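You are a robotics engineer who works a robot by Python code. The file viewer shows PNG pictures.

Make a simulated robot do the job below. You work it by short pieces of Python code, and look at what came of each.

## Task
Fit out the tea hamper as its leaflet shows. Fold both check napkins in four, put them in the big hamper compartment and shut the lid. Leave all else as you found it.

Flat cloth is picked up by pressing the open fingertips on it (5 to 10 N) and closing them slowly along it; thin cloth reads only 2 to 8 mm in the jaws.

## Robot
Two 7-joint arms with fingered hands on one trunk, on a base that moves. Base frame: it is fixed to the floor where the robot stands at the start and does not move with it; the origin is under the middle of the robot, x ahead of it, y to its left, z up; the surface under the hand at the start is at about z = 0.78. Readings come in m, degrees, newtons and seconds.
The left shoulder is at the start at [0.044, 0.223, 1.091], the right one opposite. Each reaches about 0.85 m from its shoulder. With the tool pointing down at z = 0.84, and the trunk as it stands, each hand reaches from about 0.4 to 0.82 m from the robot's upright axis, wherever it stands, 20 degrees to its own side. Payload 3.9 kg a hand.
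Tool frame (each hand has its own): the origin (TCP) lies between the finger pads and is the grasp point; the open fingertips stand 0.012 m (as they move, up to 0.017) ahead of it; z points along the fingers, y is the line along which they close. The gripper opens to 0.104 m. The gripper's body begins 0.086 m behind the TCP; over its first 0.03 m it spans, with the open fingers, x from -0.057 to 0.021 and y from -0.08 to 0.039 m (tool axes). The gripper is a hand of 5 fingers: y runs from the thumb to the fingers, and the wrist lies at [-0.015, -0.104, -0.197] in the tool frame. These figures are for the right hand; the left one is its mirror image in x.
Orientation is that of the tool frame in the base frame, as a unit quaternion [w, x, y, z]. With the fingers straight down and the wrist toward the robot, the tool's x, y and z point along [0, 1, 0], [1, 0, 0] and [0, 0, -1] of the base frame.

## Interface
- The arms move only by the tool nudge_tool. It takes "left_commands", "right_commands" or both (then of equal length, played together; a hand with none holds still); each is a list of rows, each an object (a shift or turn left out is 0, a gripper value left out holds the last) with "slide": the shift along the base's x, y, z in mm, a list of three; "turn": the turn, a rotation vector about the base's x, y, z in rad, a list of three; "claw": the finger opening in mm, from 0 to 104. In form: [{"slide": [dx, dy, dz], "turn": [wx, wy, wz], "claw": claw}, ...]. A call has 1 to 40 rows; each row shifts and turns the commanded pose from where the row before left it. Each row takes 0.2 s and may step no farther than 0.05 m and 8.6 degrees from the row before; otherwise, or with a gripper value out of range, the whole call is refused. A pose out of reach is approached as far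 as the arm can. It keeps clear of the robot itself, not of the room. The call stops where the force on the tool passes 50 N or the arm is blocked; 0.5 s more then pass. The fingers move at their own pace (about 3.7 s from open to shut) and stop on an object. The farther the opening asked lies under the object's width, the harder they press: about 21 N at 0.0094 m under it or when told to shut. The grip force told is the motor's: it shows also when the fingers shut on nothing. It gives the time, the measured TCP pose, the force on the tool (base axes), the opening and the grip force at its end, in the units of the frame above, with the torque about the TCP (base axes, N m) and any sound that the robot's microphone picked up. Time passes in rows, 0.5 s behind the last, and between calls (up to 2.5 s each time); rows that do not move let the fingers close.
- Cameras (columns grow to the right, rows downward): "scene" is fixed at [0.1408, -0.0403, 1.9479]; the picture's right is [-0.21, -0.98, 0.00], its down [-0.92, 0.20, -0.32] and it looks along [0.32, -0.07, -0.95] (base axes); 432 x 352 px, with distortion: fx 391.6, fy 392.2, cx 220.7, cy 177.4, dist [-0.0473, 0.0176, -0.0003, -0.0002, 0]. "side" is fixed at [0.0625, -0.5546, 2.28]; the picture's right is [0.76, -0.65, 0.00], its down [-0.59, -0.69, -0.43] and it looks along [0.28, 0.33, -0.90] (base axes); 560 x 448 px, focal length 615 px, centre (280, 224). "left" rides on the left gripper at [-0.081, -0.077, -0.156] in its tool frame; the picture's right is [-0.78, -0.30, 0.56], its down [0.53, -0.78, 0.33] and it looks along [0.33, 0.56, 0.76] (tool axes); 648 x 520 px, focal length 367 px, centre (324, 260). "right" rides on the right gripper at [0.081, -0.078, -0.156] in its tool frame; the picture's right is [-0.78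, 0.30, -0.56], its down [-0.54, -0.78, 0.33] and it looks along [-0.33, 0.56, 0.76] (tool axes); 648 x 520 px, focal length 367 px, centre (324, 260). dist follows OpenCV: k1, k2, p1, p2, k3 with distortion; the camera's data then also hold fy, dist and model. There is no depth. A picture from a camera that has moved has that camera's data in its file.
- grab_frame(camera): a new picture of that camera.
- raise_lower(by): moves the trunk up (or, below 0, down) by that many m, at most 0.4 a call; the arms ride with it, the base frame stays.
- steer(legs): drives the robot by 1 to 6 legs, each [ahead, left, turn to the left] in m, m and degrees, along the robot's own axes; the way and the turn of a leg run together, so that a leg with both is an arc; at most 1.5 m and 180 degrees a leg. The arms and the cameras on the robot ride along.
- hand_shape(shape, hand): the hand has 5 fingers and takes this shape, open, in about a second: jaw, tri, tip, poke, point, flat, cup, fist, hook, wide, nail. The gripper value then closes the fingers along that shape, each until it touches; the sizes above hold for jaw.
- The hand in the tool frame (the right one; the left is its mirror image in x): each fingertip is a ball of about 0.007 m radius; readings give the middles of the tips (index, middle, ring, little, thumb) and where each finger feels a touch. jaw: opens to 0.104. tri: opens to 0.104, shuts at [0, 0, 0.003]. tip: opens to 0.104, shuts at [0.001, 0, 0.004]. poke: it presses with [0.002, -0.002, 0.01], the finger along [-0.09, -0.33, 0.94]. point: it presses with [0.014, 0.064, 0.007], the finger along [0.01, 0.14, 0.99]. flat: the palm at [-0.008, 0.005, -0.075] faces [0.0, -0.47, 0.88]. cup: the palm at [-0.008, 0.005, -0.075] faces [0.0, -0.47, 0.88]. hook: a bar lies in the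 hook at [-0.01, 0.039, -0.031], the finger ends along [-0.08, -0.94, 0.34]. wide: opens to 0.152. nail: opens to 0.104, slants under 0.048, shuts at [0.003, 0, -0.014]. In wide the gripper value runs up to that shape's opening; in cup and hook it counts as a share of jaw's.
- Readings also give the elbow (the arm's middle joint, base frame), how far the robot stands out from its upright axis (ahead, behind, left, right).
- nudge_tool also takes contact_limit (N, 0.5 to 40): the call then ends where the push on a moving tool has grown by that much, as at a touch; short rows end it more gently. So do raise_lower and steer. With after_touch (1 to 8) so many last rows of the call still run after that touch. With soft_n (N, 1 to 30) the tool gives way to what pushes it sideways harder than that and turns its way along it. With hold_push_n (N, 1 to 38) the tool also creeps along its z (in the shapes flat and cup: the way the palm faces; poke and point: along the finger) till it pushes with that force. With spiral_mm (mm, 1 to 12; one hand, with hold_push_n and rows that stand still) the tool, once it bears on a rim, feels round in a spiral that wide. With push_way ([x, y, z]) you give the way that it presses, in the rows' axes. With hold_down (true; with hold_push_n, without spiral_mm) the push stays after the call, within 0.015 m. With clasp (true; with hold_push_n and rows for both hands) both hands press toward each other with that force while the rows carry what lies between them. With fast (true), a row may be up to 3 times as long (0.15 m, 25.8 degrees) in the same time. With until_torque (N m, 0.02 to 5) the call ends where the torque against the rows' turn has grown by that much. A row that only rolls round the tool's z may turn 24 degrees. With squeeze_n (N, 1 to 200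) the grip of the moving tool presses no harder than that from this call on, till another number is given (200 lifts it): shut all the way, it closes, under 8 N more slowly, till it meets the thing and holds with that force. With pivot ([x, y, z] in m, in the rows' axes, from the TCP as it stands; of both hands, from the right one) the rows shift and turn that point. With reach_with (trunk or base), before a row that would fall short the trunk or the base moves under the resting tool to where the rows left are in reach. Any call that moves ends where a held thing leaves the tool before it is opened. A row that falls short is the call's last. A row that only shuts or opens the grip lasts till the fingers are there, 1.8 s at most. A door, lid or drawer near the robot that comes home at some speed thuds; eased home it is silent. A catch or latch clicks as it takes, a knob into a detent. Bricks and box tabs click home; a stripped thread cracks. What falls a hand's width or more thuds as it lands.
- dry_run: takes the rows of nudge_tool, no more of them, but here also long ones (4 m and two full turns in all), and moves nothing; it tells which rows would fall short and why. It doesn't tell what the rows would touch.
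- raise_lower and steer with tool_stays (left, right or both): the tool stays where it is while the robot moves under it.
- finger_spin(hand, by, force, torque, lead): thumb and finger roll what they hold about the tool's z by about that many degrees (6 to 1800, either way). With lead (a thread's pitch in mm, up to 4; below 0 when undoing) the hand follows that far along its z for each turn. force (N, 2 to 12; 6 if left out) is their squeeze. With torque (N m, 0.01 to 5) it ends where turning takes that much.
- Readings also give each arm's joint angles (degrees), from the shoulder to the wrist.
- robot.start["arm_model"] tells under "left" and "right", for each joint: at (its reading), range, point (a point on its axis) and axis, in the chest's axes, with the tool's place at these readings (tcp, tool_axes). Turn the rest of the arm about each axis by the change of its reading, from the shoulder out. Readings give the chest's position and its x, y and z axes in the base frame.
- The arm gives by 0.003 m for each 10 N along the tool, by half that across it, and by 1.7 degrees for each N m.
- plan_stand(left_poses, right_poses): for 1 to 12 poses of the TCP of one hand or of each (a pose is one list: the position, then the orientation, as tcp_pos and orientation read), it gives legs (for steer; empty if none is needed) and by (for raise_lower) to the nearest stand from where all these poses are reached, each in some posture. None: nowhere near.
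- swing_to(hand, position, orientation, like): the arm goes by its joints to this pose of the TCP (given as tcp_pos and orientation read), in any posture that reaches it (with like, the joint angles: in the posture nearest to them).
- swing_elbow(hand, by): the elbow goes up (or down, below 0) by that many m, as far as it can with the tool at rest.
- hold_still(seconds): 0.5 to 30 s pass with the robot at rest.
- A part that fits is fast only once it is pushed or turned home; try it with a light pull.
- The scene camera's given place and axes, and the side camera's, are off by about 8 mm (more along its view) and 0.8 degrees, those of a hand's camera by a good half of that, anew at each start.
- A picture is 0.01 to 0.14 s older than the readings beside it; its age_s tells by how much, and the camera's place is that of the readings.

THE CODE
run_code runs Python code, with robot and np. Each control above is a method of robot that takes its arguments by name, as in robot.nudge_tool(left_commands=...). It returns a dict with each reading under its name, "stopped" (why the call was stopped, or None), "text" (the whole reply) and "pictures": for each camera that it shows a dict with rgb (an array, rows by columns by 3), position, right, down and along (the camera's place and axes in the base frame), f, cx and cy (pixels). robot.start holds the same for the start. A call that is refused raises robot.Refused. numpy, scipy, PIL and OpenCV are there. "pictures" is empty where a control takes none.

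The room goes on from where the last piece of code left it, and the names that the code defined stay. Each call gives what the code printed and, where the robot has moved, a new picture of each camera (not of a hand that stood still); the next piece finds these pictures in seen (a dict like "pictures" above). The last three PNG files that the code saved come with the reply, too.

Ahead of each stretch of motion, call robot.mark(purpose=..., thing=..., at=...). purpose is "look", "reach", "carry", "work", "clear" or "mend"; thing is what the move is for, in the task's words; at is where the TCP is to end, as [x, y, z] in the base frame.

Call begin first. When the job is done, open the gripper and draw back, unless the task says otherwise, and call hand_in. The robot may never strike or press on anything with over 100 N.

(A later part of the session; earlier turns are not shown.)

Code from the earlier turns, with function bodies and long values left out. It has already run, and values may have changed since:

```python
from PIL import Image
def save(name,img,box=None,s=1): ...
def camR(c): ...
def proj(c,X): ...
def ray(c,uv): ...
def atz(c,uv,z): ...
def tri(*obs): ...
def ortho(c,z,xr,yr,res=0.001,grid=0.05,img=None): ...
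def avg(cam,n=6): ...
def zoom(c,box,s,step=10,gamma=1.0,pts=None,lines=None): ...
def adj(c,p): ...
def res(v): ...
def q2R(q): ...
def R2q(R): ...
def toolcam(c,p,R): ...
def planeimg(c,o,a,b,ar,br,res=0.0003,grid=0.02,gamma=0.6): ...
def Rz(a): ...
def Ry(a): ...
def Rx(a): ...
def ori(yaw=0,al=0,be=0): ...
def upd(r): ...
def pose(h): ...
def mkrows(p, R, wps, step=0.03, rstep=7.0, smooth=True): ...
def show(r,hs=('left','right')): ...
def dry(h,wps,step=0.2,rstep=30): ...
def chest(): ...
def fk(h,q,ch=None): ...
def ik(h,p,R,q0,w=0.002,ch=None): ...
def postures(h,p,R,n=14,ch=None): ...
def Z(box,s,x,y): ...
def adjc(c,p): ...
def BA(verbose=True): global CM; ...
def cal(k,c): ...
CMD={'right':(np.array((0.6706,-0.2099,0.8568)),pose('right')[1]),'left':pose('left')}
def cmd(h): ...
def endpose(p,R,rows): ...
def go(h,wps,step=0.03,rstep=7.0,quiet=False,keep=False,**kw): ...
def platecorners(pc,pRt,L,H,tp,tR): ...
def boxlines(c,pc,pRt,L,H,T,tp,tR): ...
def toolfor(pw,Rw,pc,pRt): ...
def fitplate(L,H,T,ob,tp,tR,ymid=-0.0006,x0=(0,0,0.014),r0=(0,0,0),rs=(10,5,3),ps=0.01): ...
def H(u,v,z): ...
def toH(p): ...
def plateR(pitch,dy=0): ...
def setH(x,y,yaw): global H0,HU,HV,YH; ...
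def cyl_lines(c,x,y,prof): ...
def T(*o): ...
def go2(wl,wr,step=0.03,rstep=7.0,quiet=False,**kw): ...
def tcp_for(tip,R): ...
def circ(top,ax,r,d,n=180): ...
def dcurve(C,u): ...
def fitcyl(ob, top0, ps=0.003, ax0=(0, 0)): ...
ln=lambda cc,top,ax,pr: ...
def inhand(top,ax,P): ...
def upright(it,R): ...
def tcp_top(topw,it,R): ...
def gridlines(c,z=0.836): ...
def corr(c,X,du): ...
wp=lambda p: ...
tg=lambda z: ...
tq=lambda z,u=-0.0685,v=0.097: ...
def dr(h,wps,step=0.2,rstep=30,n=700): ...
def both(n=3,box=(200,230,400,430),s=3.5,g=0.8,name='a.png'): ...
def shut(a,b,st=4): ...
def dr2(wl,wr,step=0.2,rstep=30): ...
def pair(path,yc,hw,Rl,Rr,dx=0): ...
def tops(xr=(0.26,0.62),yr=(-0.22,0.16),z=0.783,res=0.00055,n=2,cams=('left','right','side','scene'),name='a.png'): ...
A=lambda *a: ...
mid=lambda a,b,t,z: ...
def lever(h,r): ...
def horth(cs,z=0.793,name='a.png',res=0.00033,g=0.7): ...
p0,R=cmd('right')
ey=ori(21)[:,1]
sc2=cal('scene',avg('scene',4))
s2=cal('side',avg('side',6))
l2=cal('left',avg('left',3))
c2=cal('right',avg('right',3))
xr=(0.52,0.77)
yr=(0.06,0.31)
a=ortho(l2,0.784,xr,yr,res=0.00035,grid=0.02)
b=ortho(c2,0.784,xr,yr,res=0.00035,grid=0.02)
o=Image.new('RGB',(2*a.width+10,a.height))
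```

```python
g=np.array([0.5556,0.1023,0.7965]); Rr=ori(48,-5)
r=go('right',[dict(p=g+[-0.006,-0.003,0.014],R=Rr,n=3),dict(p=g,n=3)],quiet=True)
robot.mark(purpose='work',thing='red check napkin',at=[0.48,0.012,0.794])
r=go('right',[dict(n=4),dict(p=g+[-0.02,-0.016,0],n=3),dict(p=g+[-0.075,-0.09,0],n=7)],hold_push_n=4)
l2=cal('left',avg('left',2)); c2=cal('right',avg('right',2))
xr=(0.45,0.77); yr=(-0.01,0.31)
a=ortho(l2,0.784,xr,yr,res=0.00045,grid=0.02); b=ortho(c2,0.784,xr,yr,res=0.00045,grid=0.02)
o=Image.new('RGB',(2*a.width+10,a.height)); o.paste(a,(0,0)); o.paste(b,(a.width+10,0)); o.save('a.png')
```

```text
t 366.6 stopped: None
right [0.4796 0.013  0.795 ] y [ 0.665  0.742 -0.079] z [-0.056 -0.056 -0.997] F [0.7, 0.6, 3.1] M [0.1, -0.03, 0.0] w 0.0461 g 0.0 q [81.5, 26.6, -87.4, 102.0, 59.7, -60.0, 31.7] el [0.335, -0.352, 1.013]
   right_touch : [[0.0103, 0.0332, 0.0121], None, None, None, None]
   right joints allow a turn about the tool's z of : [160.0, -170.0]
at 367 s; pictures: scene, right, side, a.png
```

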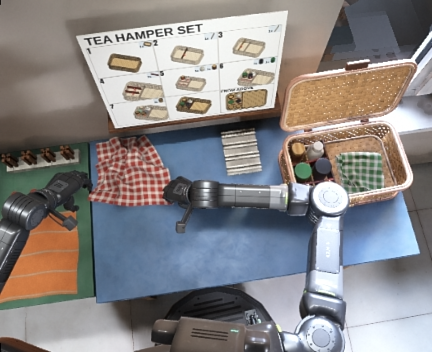

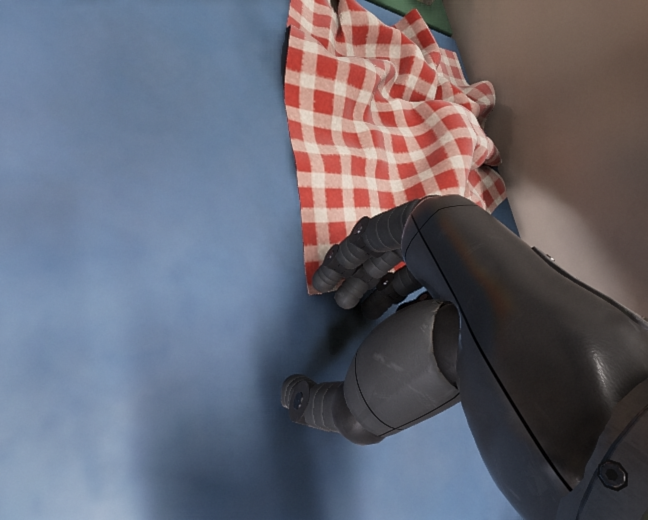

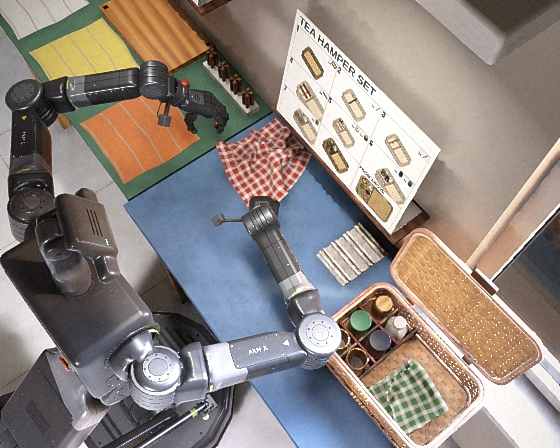

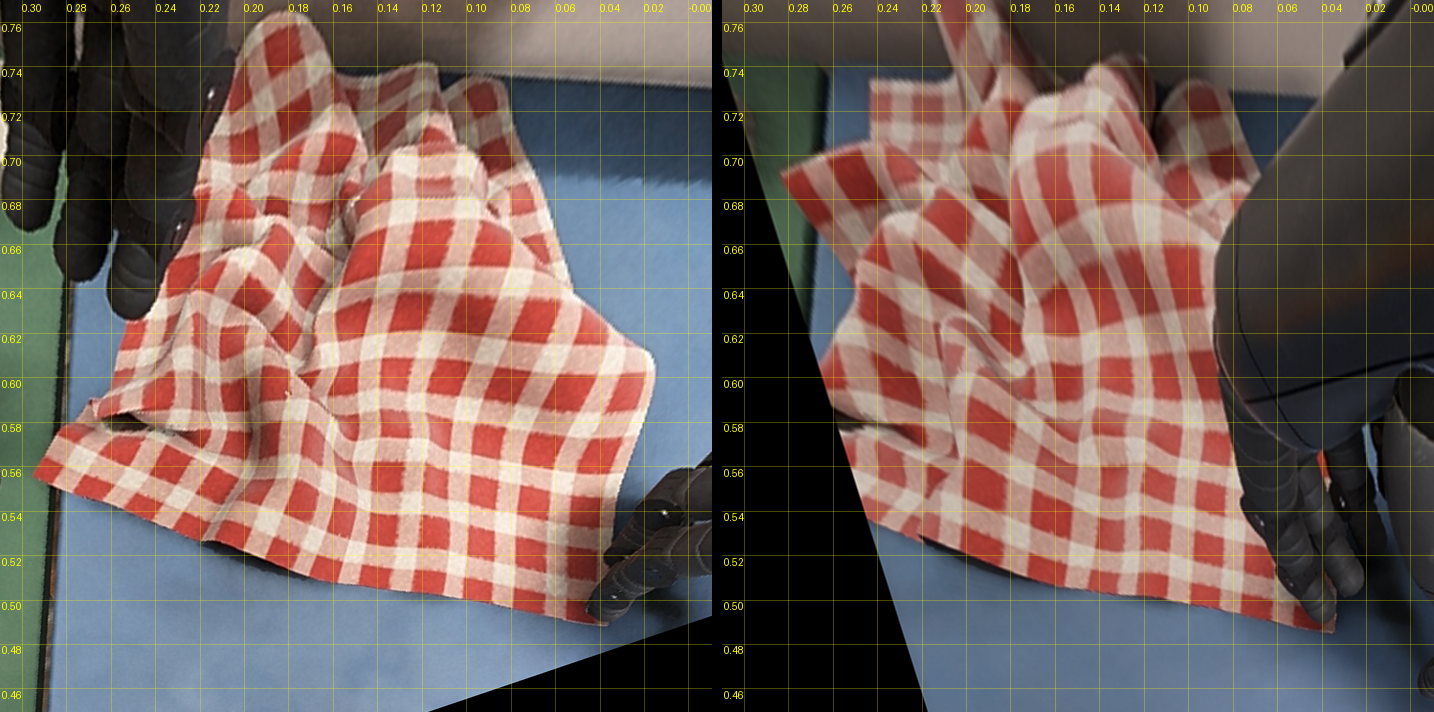

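```python
p0=cmd('right')[0]
robot.mark(purpose='work',thing='red check napkin',at=[0.445,-0.11,0.795])
r=go('right',[dict(p=p0+[-0.035,-0.125,0],n=9)],hold_push_n=3.5)
l2=cal('left',avg('left',2)); c2=cal('right',avg('right',2)); s2=cal('side',avg('side',3))
xr=(0.41,0.77); yr=(-0.14,0.26)
a=ortho(l2,0.784,xr,yr,res=0.00055,grid=0.02); b=ortho(s2,0.784,xr,yr,res=0.00055,grid=0.02)
o=Image.new('RGB',(2*a.width+10,a.height)); o.paste(a,(0,0)); o.paste(b,(a.width+10,0)); o.save('a.png')
```

```text
t 369.0 stopped: None
right [ 0.4438 -0.1127  0.7949] y [ 0.665  0.742 -0.082] z [-0.06  -0.056 -0.997] F [0.1, 0.5, 1.4] M [0.06, -0.04, 0.0] w 0.046 g 0.0 q [78.9, 49.7, -85.7, 116.7, 63.8, -56.3, 22.8] el [0.26, -0.46, 1.022]
   right joints allow a turn about the tool's z of : [140.0, -190.0]
at 369 s; pictures: scene, right, side, a.png
```

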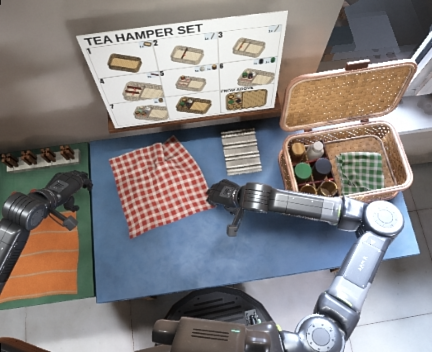

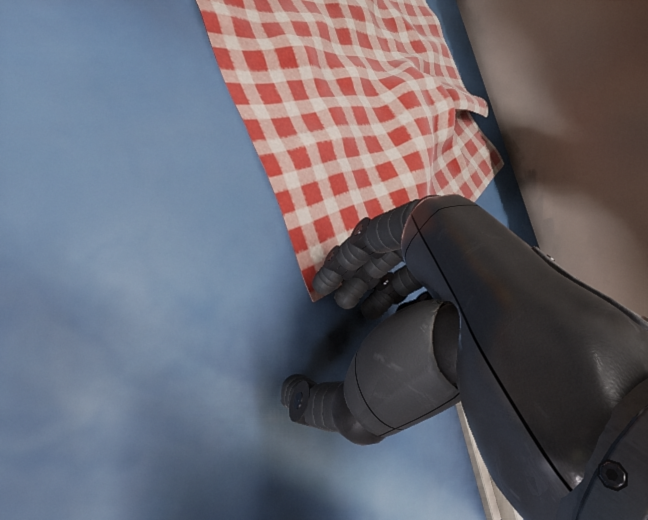

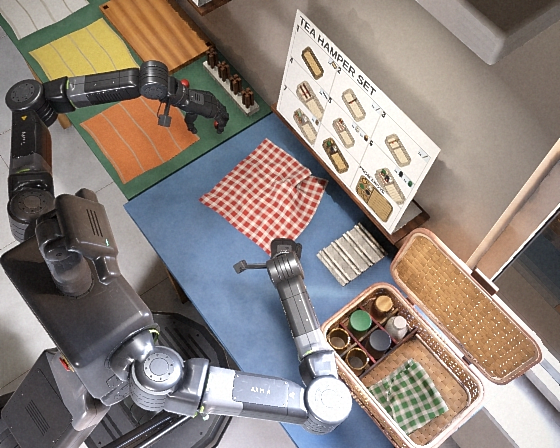

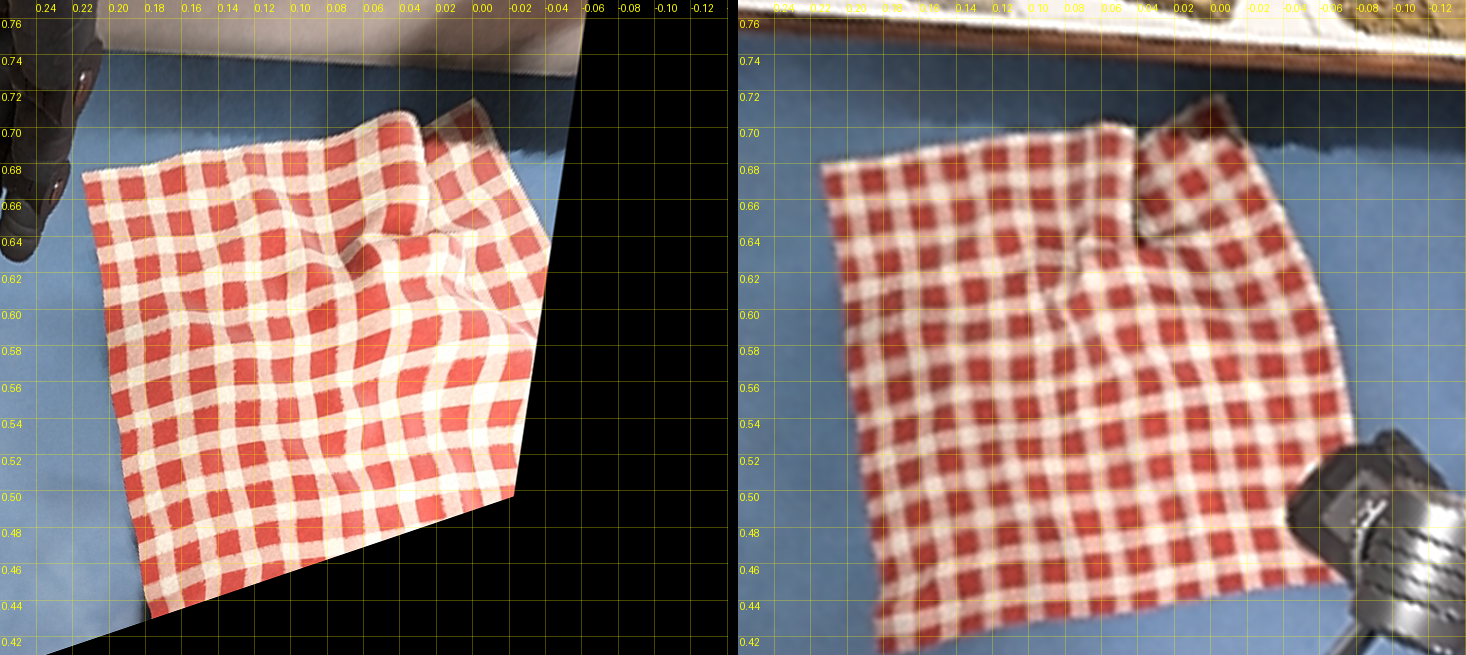

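```python
CMD['right']=pose('right'); CMD['left']=pose('left'); p0=pose('right')[0]
gl=np.array([0.544,0.174,0.795]); gr=np.array([0.583,-0.040,0.795]); Rl=ori(3,0.5); Rr=ori(18,0.5)
robot.mark(purpose='reach',thing='red check napkin',at=[float(x) for x in gr])
r=go2([dict(p=[0.53,0.215,0.865],R=ori(-14),claw=46,n=4),dict(p=gl+[-0.004,0.003,0.038],R=Rl,n=4)],
      [dict(p=p0+[0.003,0.002,0.018],n=2),dict(p=[0.52,-0.075,0.84],R=ori(32),n=3),dict(p=gr+[-0.006,-0.003,0.038],R=Rr,n=3)])
cs=tops(xr=(0.39,0.74),yr=(-0.13,0.25),z=0.784)
```

```text
t 371.4 stopped: None
left [0.5397 0.1766 0.8334] y [0.998 0.058 0.014] z [ 0.014  0.003 -1.   ] F [-0.6, 0.2, 0.8] M [-0.02, -0.02, -0.02] w 0.0459 g 0.0 q [75.7, 45.4, -74.6, 110.5, 41.6, -79.8, 67.3] el [0.273, 0.443, 1.008]
right [ 0.5776 -0.0428  0.8324] y [0.952 0.306 0.007] z [ 0.007 -0.    -1.   ] F [0.0, -0.2, -0.3] M [0.04, -0.01, 0.01] w 0.0468 g 0.1 q [83.1, 27.4, -82.2, 93.9, 48.9, -67.8, 52.8] el [0.336, -0.356, 1.023]
   left joints allow a turn about the tool's z of : [210.0, -120.0]
   right joints allow a turn about the tool's z of : [130.0, -110.0]
at 371 s; pictures: scene, right, left, side, a.png
```

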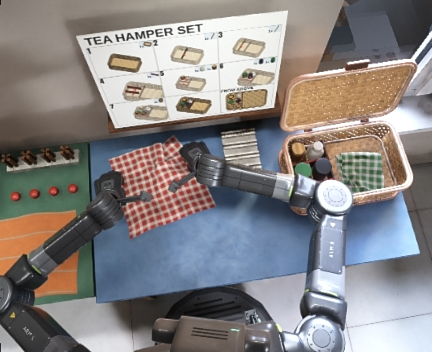

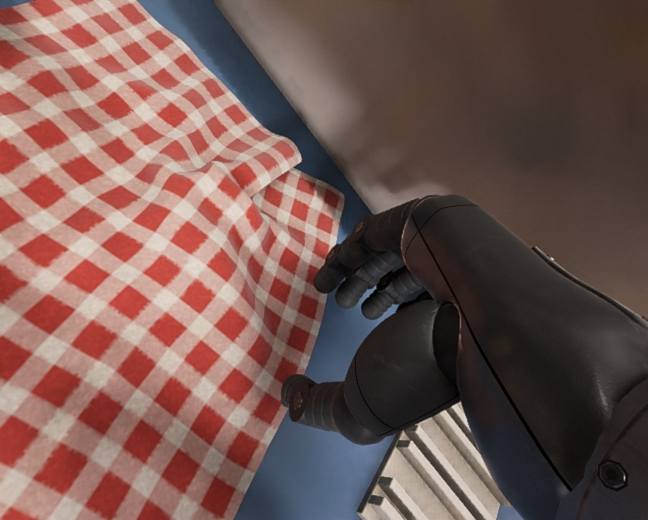

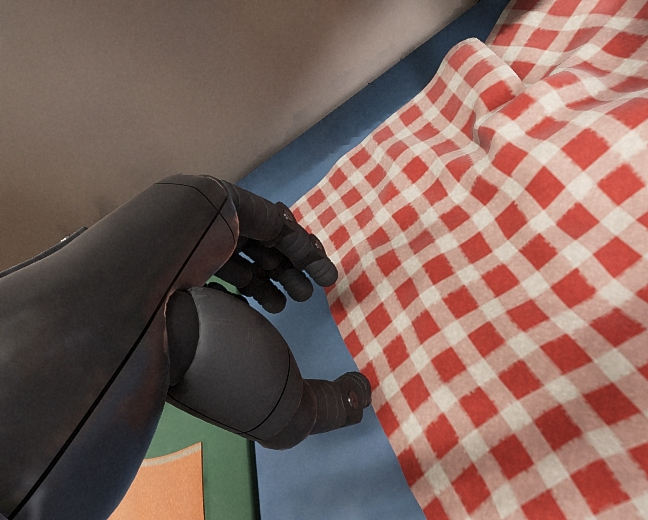

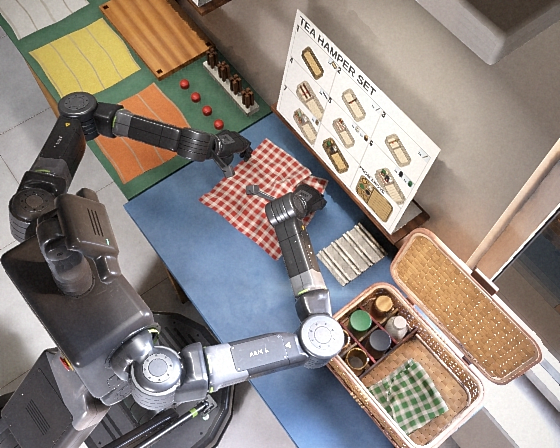

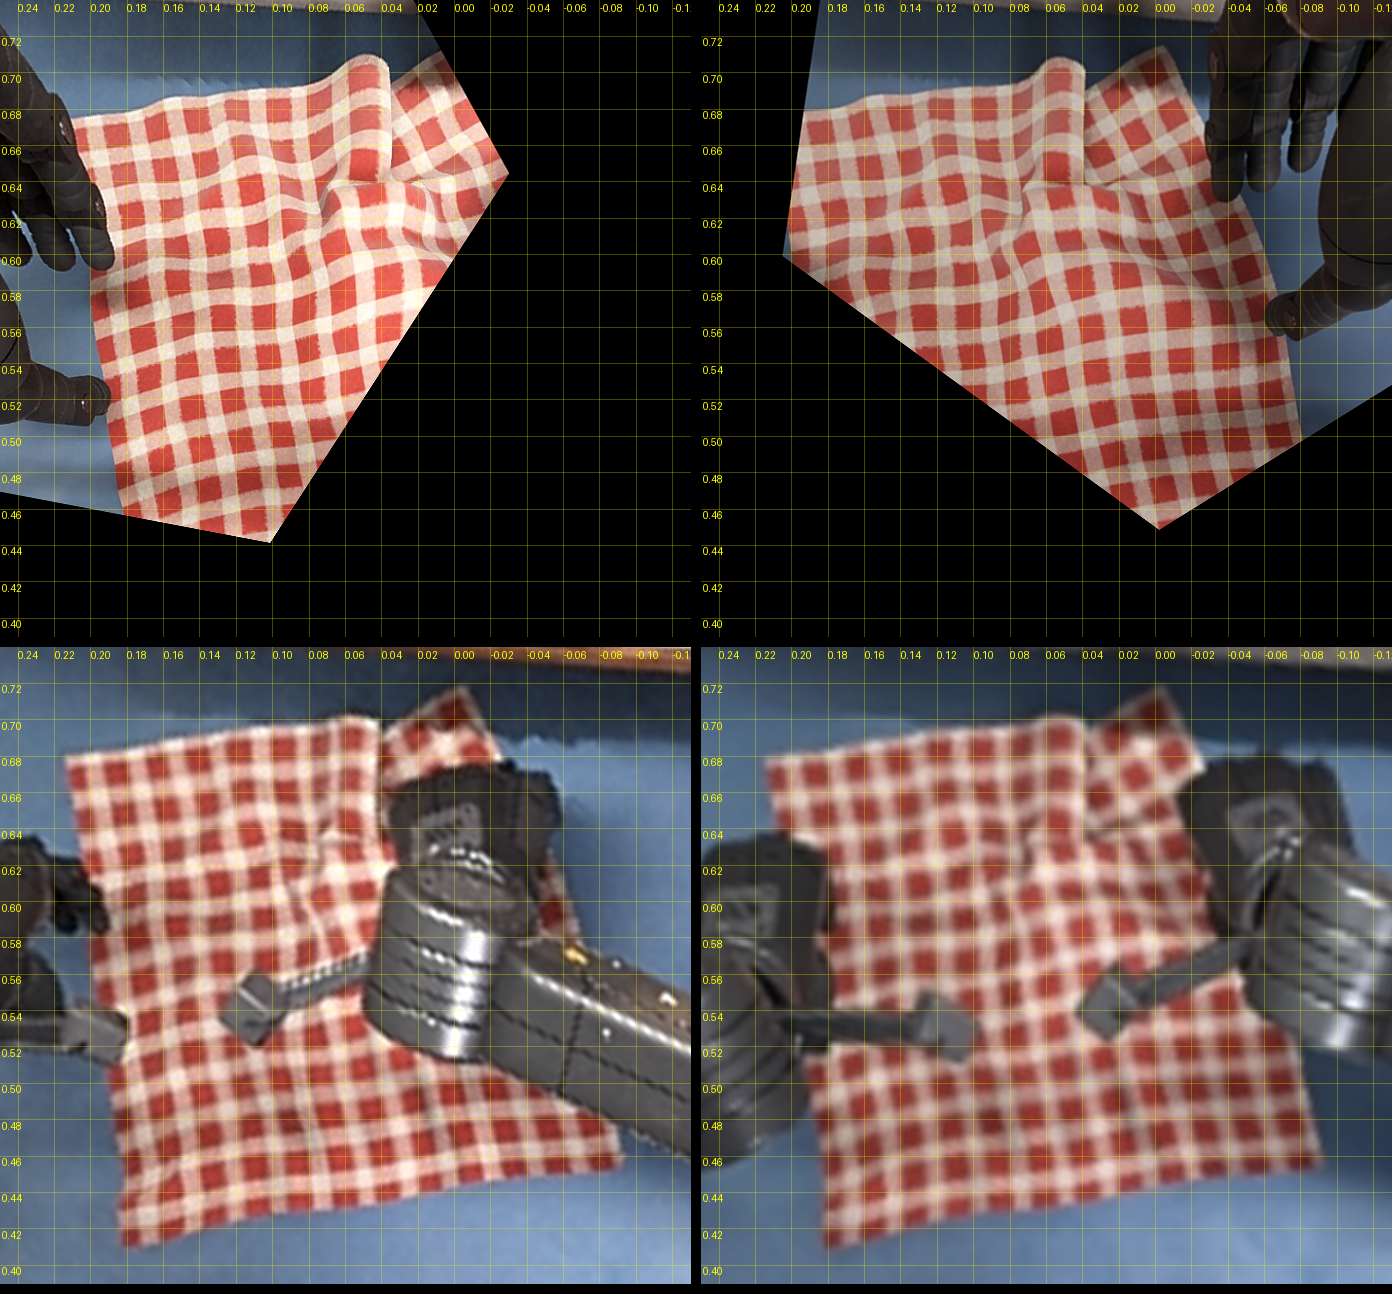

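```python
gl=np.array([0.544,0.171,0.7945]); gr=np.array([0.583,-0.038,0.7945])
r=go2([dict(p=gl+[0,0,0.008],n=2),dict(p=gl,n=2)],[dict(p=gr+[0,0,0.008],n=2),dict(p=gr,n=2)],quiet=True)
M0={h:(np.array(r[h+'_wrist_force']),np.array(r[h+'_moment'])) for h in('left','right')}
robot.mark(purpose='work',thing='red check napkin',at=[0.583,-0.038,0.792])
w=[dict(n=5)]+[dict(claw=float(x),n=1) for x in np.linspace(46,14,9)[1:]]
r=go2(w,w,hold_push_n=7)
lever('left',r); lever('right',r)
l2,c2=both(n=2,box=(170,200,410,440),s=2.9)
```

```text
t 378.2 stopped: None
left [0.5448 0.1708 0.79  ] y [0.998 0.058 0.02 ] z [ 0.02   0.003 -1.   ] F [0.8, 0.5, 5.5] M [-0.06, -0.08, -0.01] w 0.0159 g 7.8 q [71.0, 43.5, -76.1, 107.1, 36.1, -75.7, 68.5] el [0.272, 0.434, 0.986]
right [ 0.5851 -0.0373  0.7906] y [0.951 0.308 0.014] z [ 0.014  0.002 -1.   ] F [1.5, -0.3, 5.5] M [0.14, -0.09, 0.03] w 0.0148 g 4.7 q [78.9, 25.5, -83.3, 89.7, 44.6, -63.5, 52.8] el [0.334, -0.346, 1.0]
   left_mean force : [0.01, 0.32, 6.25]
   right_mean force : [0.54, -0.03, 6.32]
   right_touch : [[0.0093, 0.0109, 0.0108], None, None, None, None]
   left joints allow a turn about the tool's z of : [200.0, -120.0]
   right joints allow a turn about the tool's z of : [120.0, -100.0]
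left Fz 5.4 lever tool x,y [-0.007  0.018] [[-0.0062, 0.0116, 0.002], [0.0105, 0.0131, 0.002], [0.0274, 0.0121, -0.0007], [0.0416, 0.0142, -0.0122], [-0.0017, -0.0012, -0.0026]]
right Fz 6.6 lever tool x,y [0.016 0.013] [[0.0061, 0.0112, 0.0031], [-0.0111, 0.0131, 0.0024], [-0.0278, 0.0109, -0.0002], [-0.0427, 0.0128, -0.0114], [0.0007, -0.0028, -0.0019]]
at 379 s; pictures: scene, right, left, side, a.png
```

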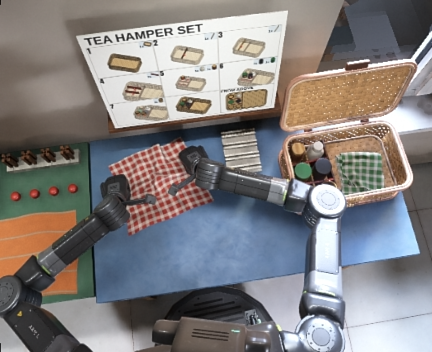

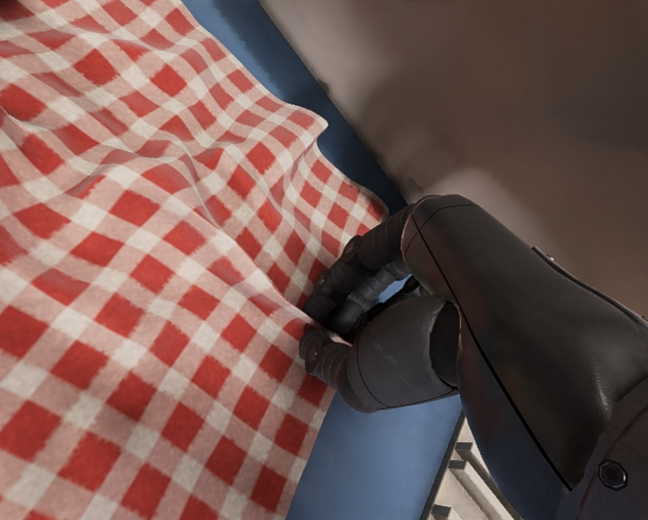

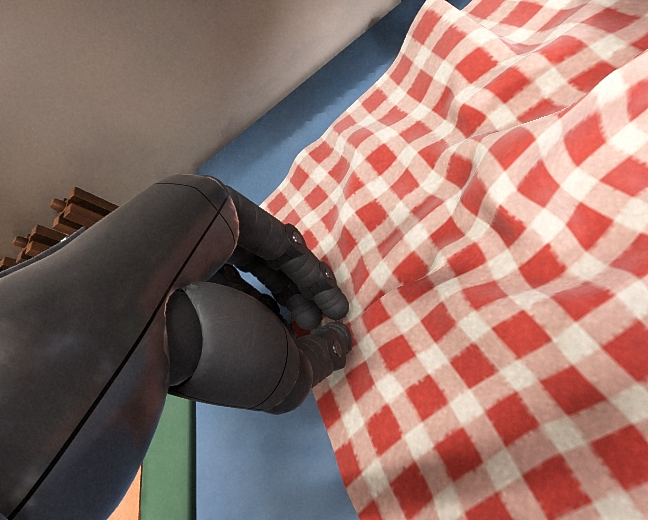

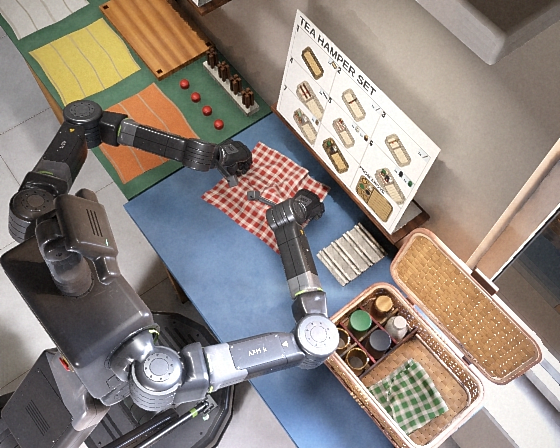

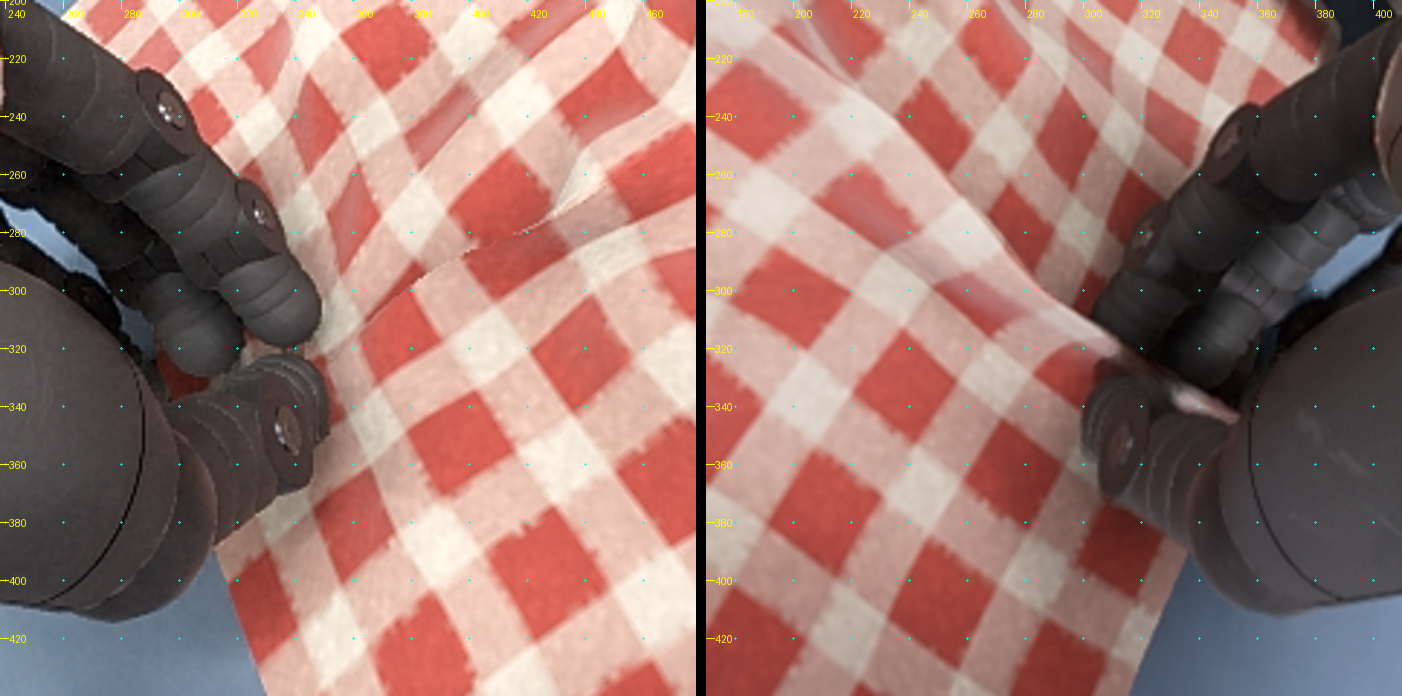

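```python
l2=cal('left',avg('left',4)); c2=cal('right',avg('right',4))
a=zoom(l2,(280,280,390,390),6.3,step=10,gamma=0.7); b=zoom(c2,(270,280,380,390),6.3,step=10,gamma=0.7)
o=Image.new('RGB',(1400,693)); o.paste(a,(0,0)); o.paste(b,(705,0)); o.save('b.png')
cs=tops(xr=(0.39,0.74),yr=(-0.13,0.25),z=0.784,n=3)
```

```text
at 379 s; pictures: b.png, a.png
```

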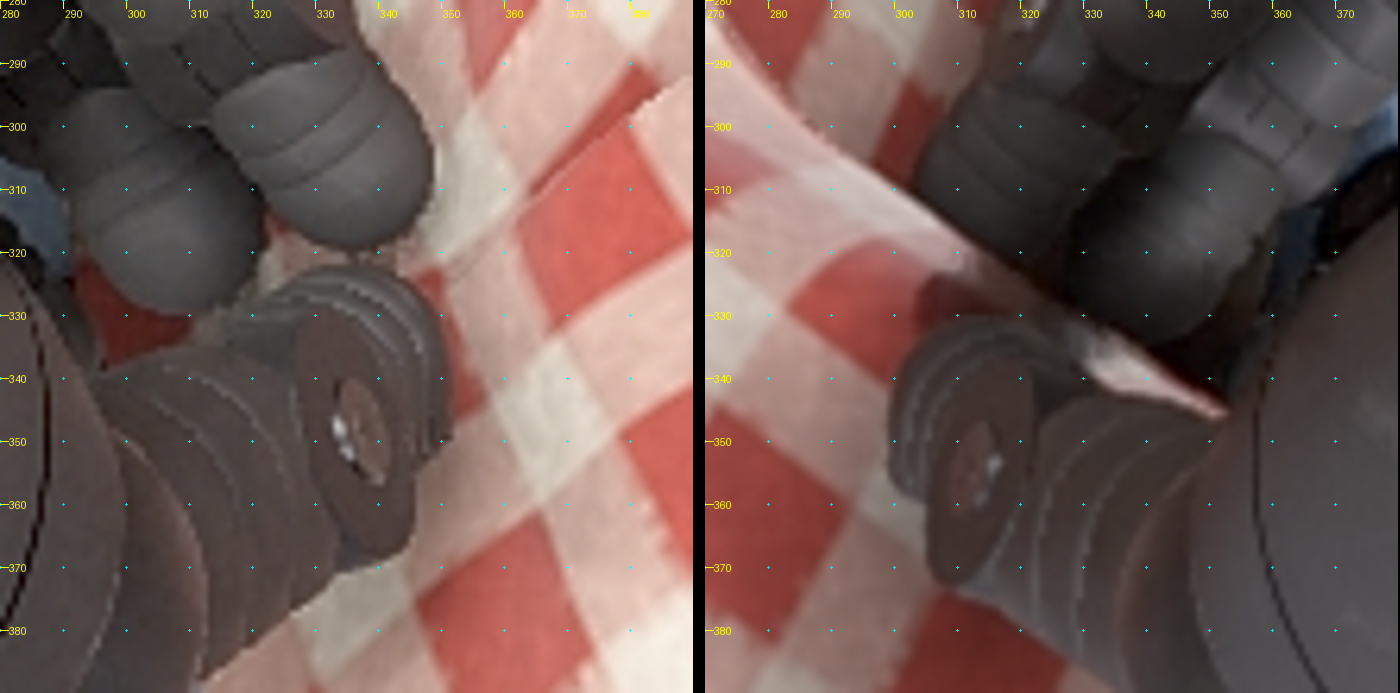

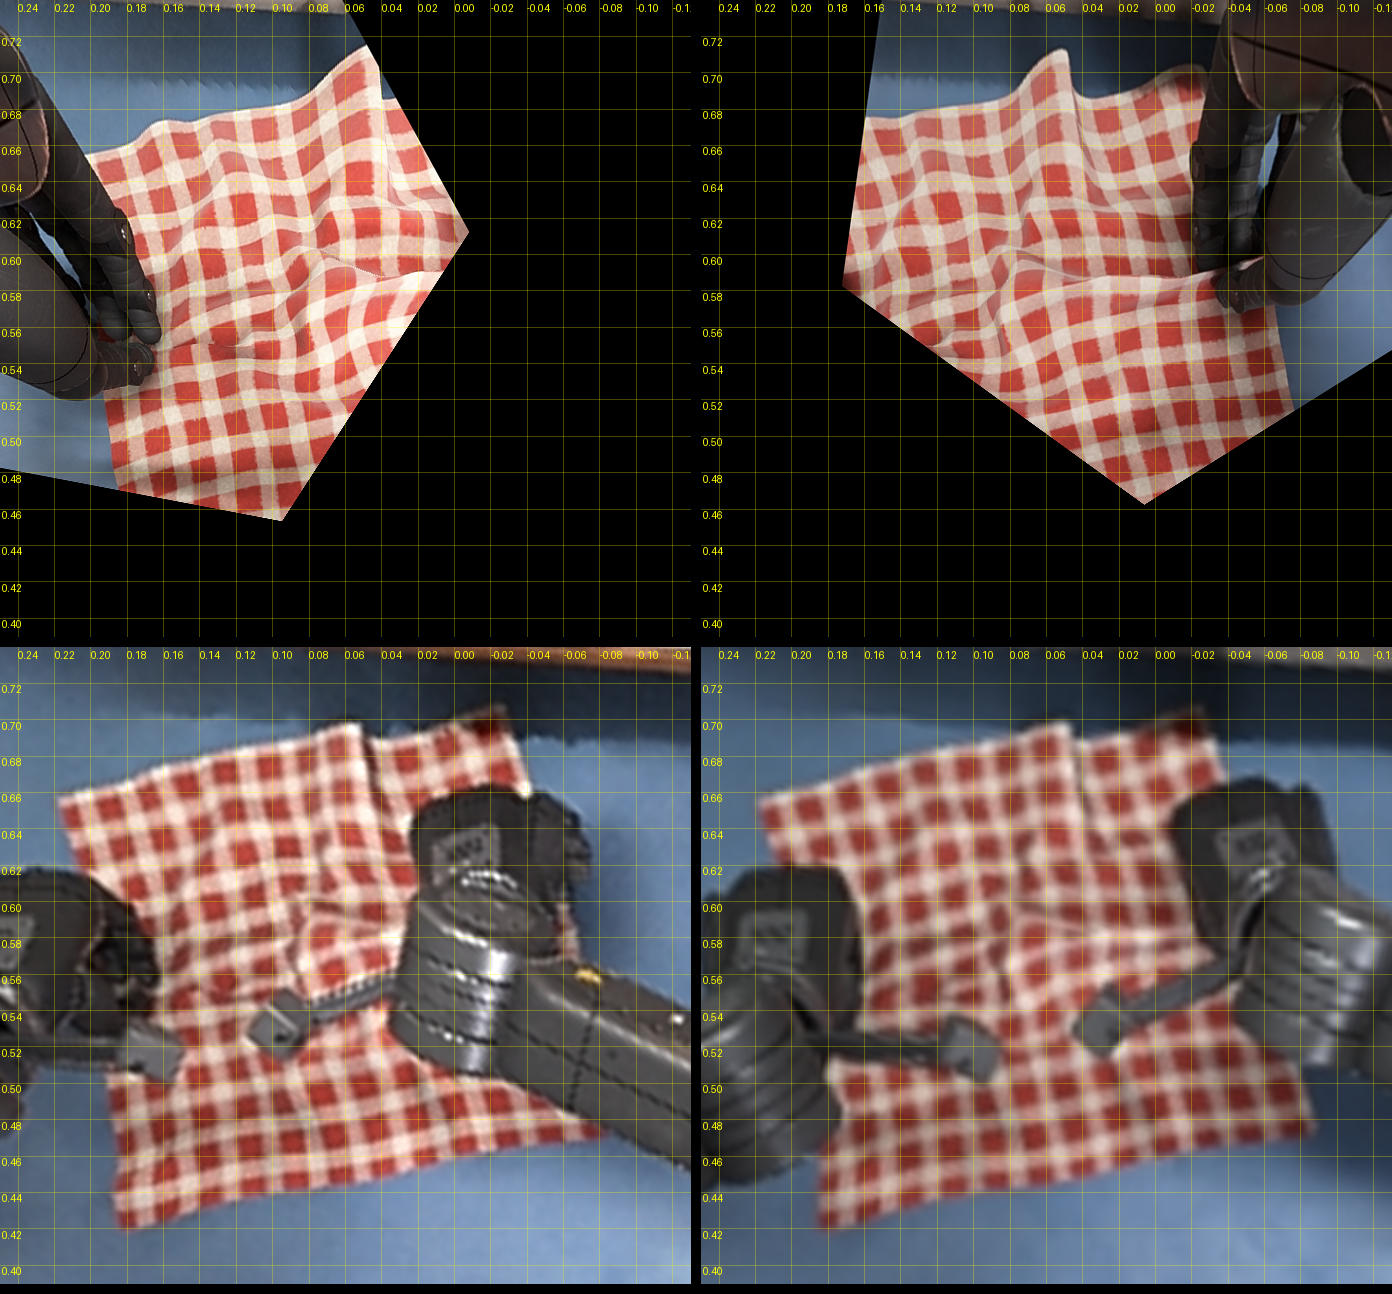

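```python
w=[dict(claw=0,n=1),dict(n=3)]
r=go2(w,w,hold_push_n=6)
print(r['left_fingertips'],r['right_fingertips'])
pl,pr=cmd('left')[0],cmd('right')[0]
r=go2([dict(p=pl+[0,0,0.022],n=4,claw=0)],[dict(p=pr+[-0.003,0,0.022],n=4,claw=0)])
l2,c2=both(n=2,box=(170,200,410,440),s=2.9)
```

```text
t 380.3 stopped: None
left [0.5452 0.1716 0.7908] y [0.998 0.058 0.02 ] z [ 0.02   0.003 -1.   ] F [-0.4, 1.6, 6.5] M [-0.07, -0.11, 0.0] w 0.0046 g 21.2 q [71.1, 43.5, -76.0, 106.9, 36.2, -75.6, 68.3] el [0.272, 0.435, 0.986]
right [ 0.5842 -0.0376  0.7916] y [0.951 0.308 0.013] z [ 0.012  0.003 -1.   ] F [-0.1, -0.6, 6.7] M [0.08, -0.09, 0.0] w 0.0053 g 21.4 q [78.9, 25.7, -83.2, 89.9, 44.7, -63.6, 52.8] el [0.334, -0.347, 1.0]
   left_mean force : [-0.48, 0.25, 5.85]
   right_mean force : [-0.07, 0.41, 6.41]
   right_touch : [[0.0104, 0.0098, 0.0124], None, None, None, None]
   left joints allow a turn about the tool's z of : [200.0, -120.0]
   right joints allow a turn about the tool's z of : [120.0, -100.0]
[[-0.007, 0.0067, 0.0032], [0.0122, 0.0074, 0.002], [0.0274, 0.0054, -0.0003], [0.0432, 0.0077, -0.0125], [0.0014, 0.0024, -0.0014]] [[0.0058, 0.0105, 0.0031], [-0.0106, 0.0081, 0.0024], [-0.0277, 0.0055, 0.0004], [-0.0421, 0.008, -0.012], [0.0005, -0.0027, 0.0003]]
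t 381.2 stopped: stopped in row 3 (left hand): the held thing left the tool; the commanded pose is now the measured one
left [0.5442 0.1709 0.8033] y [0.998 0.058 0.014] z [ 0.014  0.003 -1.   ] F [-0.5, 0.6, 0.7] M [-0.08, -0.02, -0.05] w 0.0 g 6.7 q [72.2, 43.7, -75.1, 108.0, 37.8, -77.4, 67.8] el [0.274, 0.435, 0.991]
right [ 0.5811 -0.0376  0.8029] y [0.952 0.308 0.007] z [ 0.007 -0.    -1.   ] F [-0.3, -0.1, -0.5] M [0.04, -0.07, 0.0] w 0.0051 g 20.8 q [79.9, 26.0, -82.6, 91.3, 45.8, -65.5, 52.8] el [0.335, -0.349, 1.005]
   left joints allow a turn about the tool's z of : [210.0, -120.0]
   right joints allow a turn about the tool's z of : [120.0, -110.0]
   stopped in row 3 (left hand) : the held thing left the tool; the commanded pose is now the measured one
at 381 s; pictures: scene, right, left, side, a.png
```

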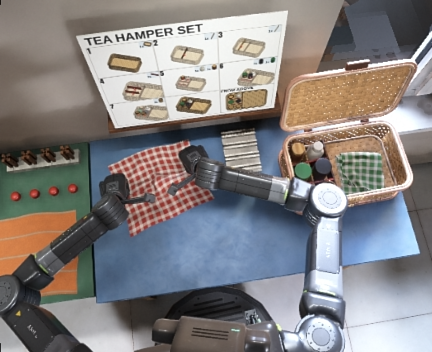

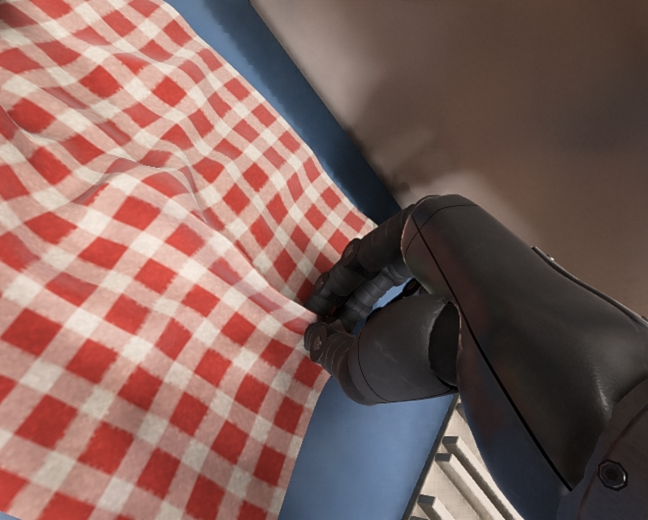

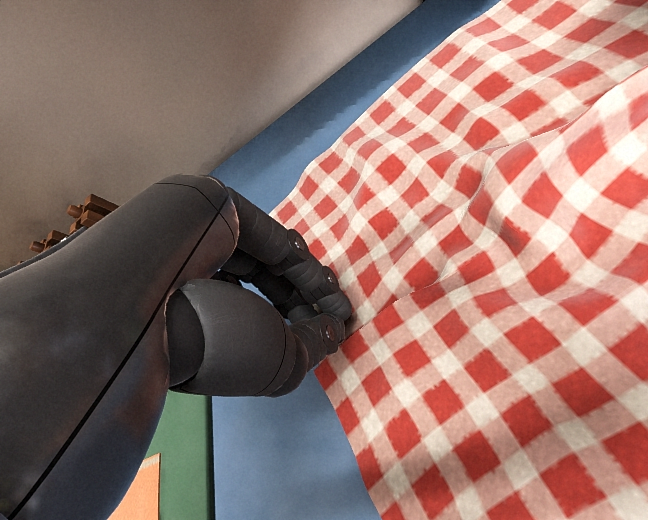

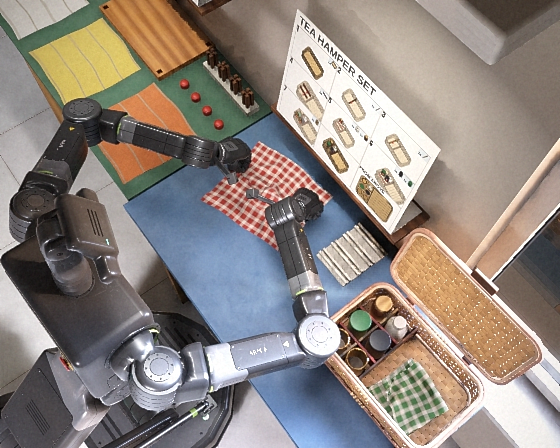

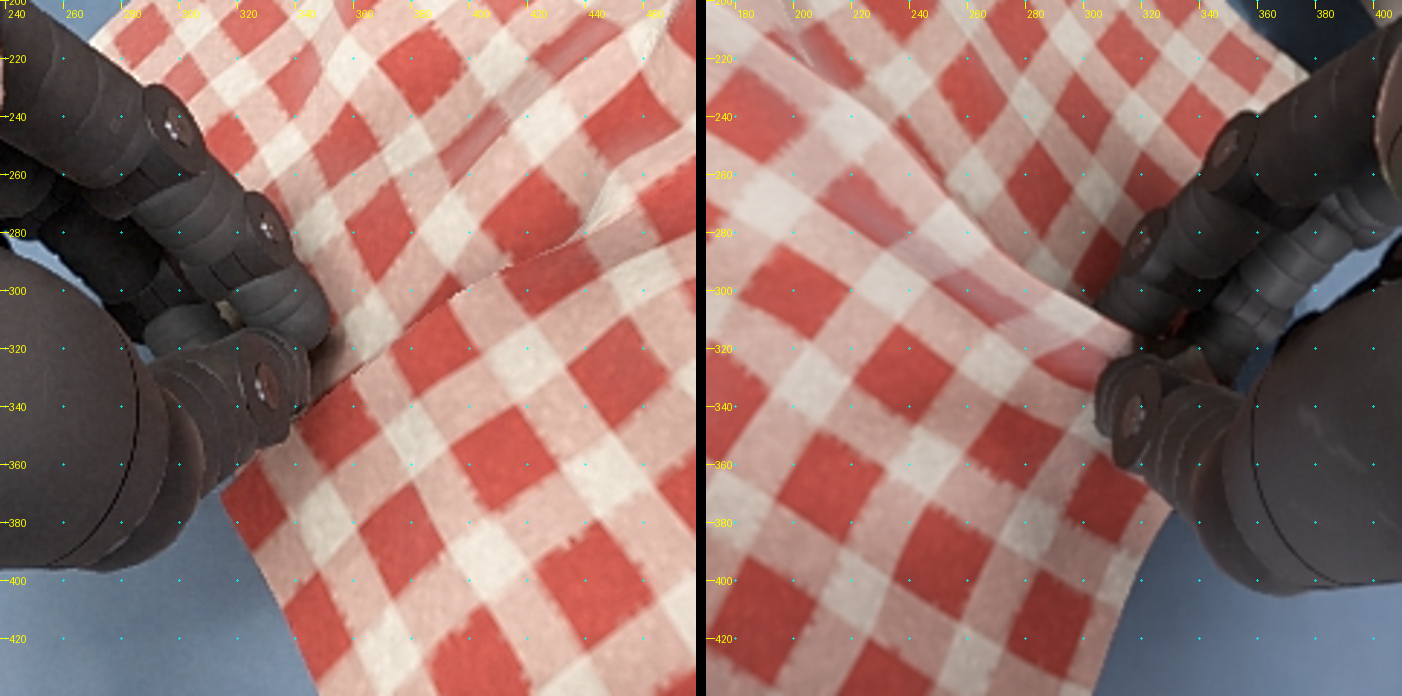

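```python
CMD['right']=pose('right'); CMD['left']=pose('left'); pl,pr=pose('left')[0],pose('right')[0]
robot.mark(purpose='mend',thing='red check napkin',at=[0.544,0.168,0.792])
r=go2([dict(p=pl+[0,0,0.022],claw=52,n=4),dict(n=5)],[dict(p=pr+[-0.008,-0.006,0.028],n=5,claw=0)])
cs=tops(xr=(0.39,0.74),yr=(-0.13,0.25),z=0.784,n=3)
l2=cs[0]; zoom(l2,(250,150,560,480),3.5,step=20,gamma=0.9).save('b.png')
```

```text
t 383.4 stopped: None
left [0.5445 0.1711 0.8254] y [0.998 0.058 0.014] z [ 0.014  0.003 -1.   ] F [-1.0, 0.1, 0.0] M [-0.02, -0.14, -0.01] w 0.0507 g 0.0 q [74.1, 43.9, -73.6, 108.9, 40.2, -79.7, 66.8] el [0.276, 0.436, 1.0]
right [ 0.5735 -0.0437  0.8312] y [0.952 0.308 0.007] z [ 0.007 -0.    -1.   ] F [0.0, -0.2, -0.6] M [0.04, -0.01, 0.02] w 0.0051 g 21.3 q [81.9, 27.8, -80.9, 95.0, 48.0, -68.8, 52.6] el [0.334, -0.358, 1.017]
   left_mean force : [-0.69, 0.16, 0.37]
   right_mean force : [0.01, -0.18, -0.52]
   left joints allow a turn about the tool's z of : [210.0, -120.0]
   right joints allow a turn about the tool's z of : [130.0, -120.0]
at 383 s; pictures: scene, right, left, side, a.png, b.png
```

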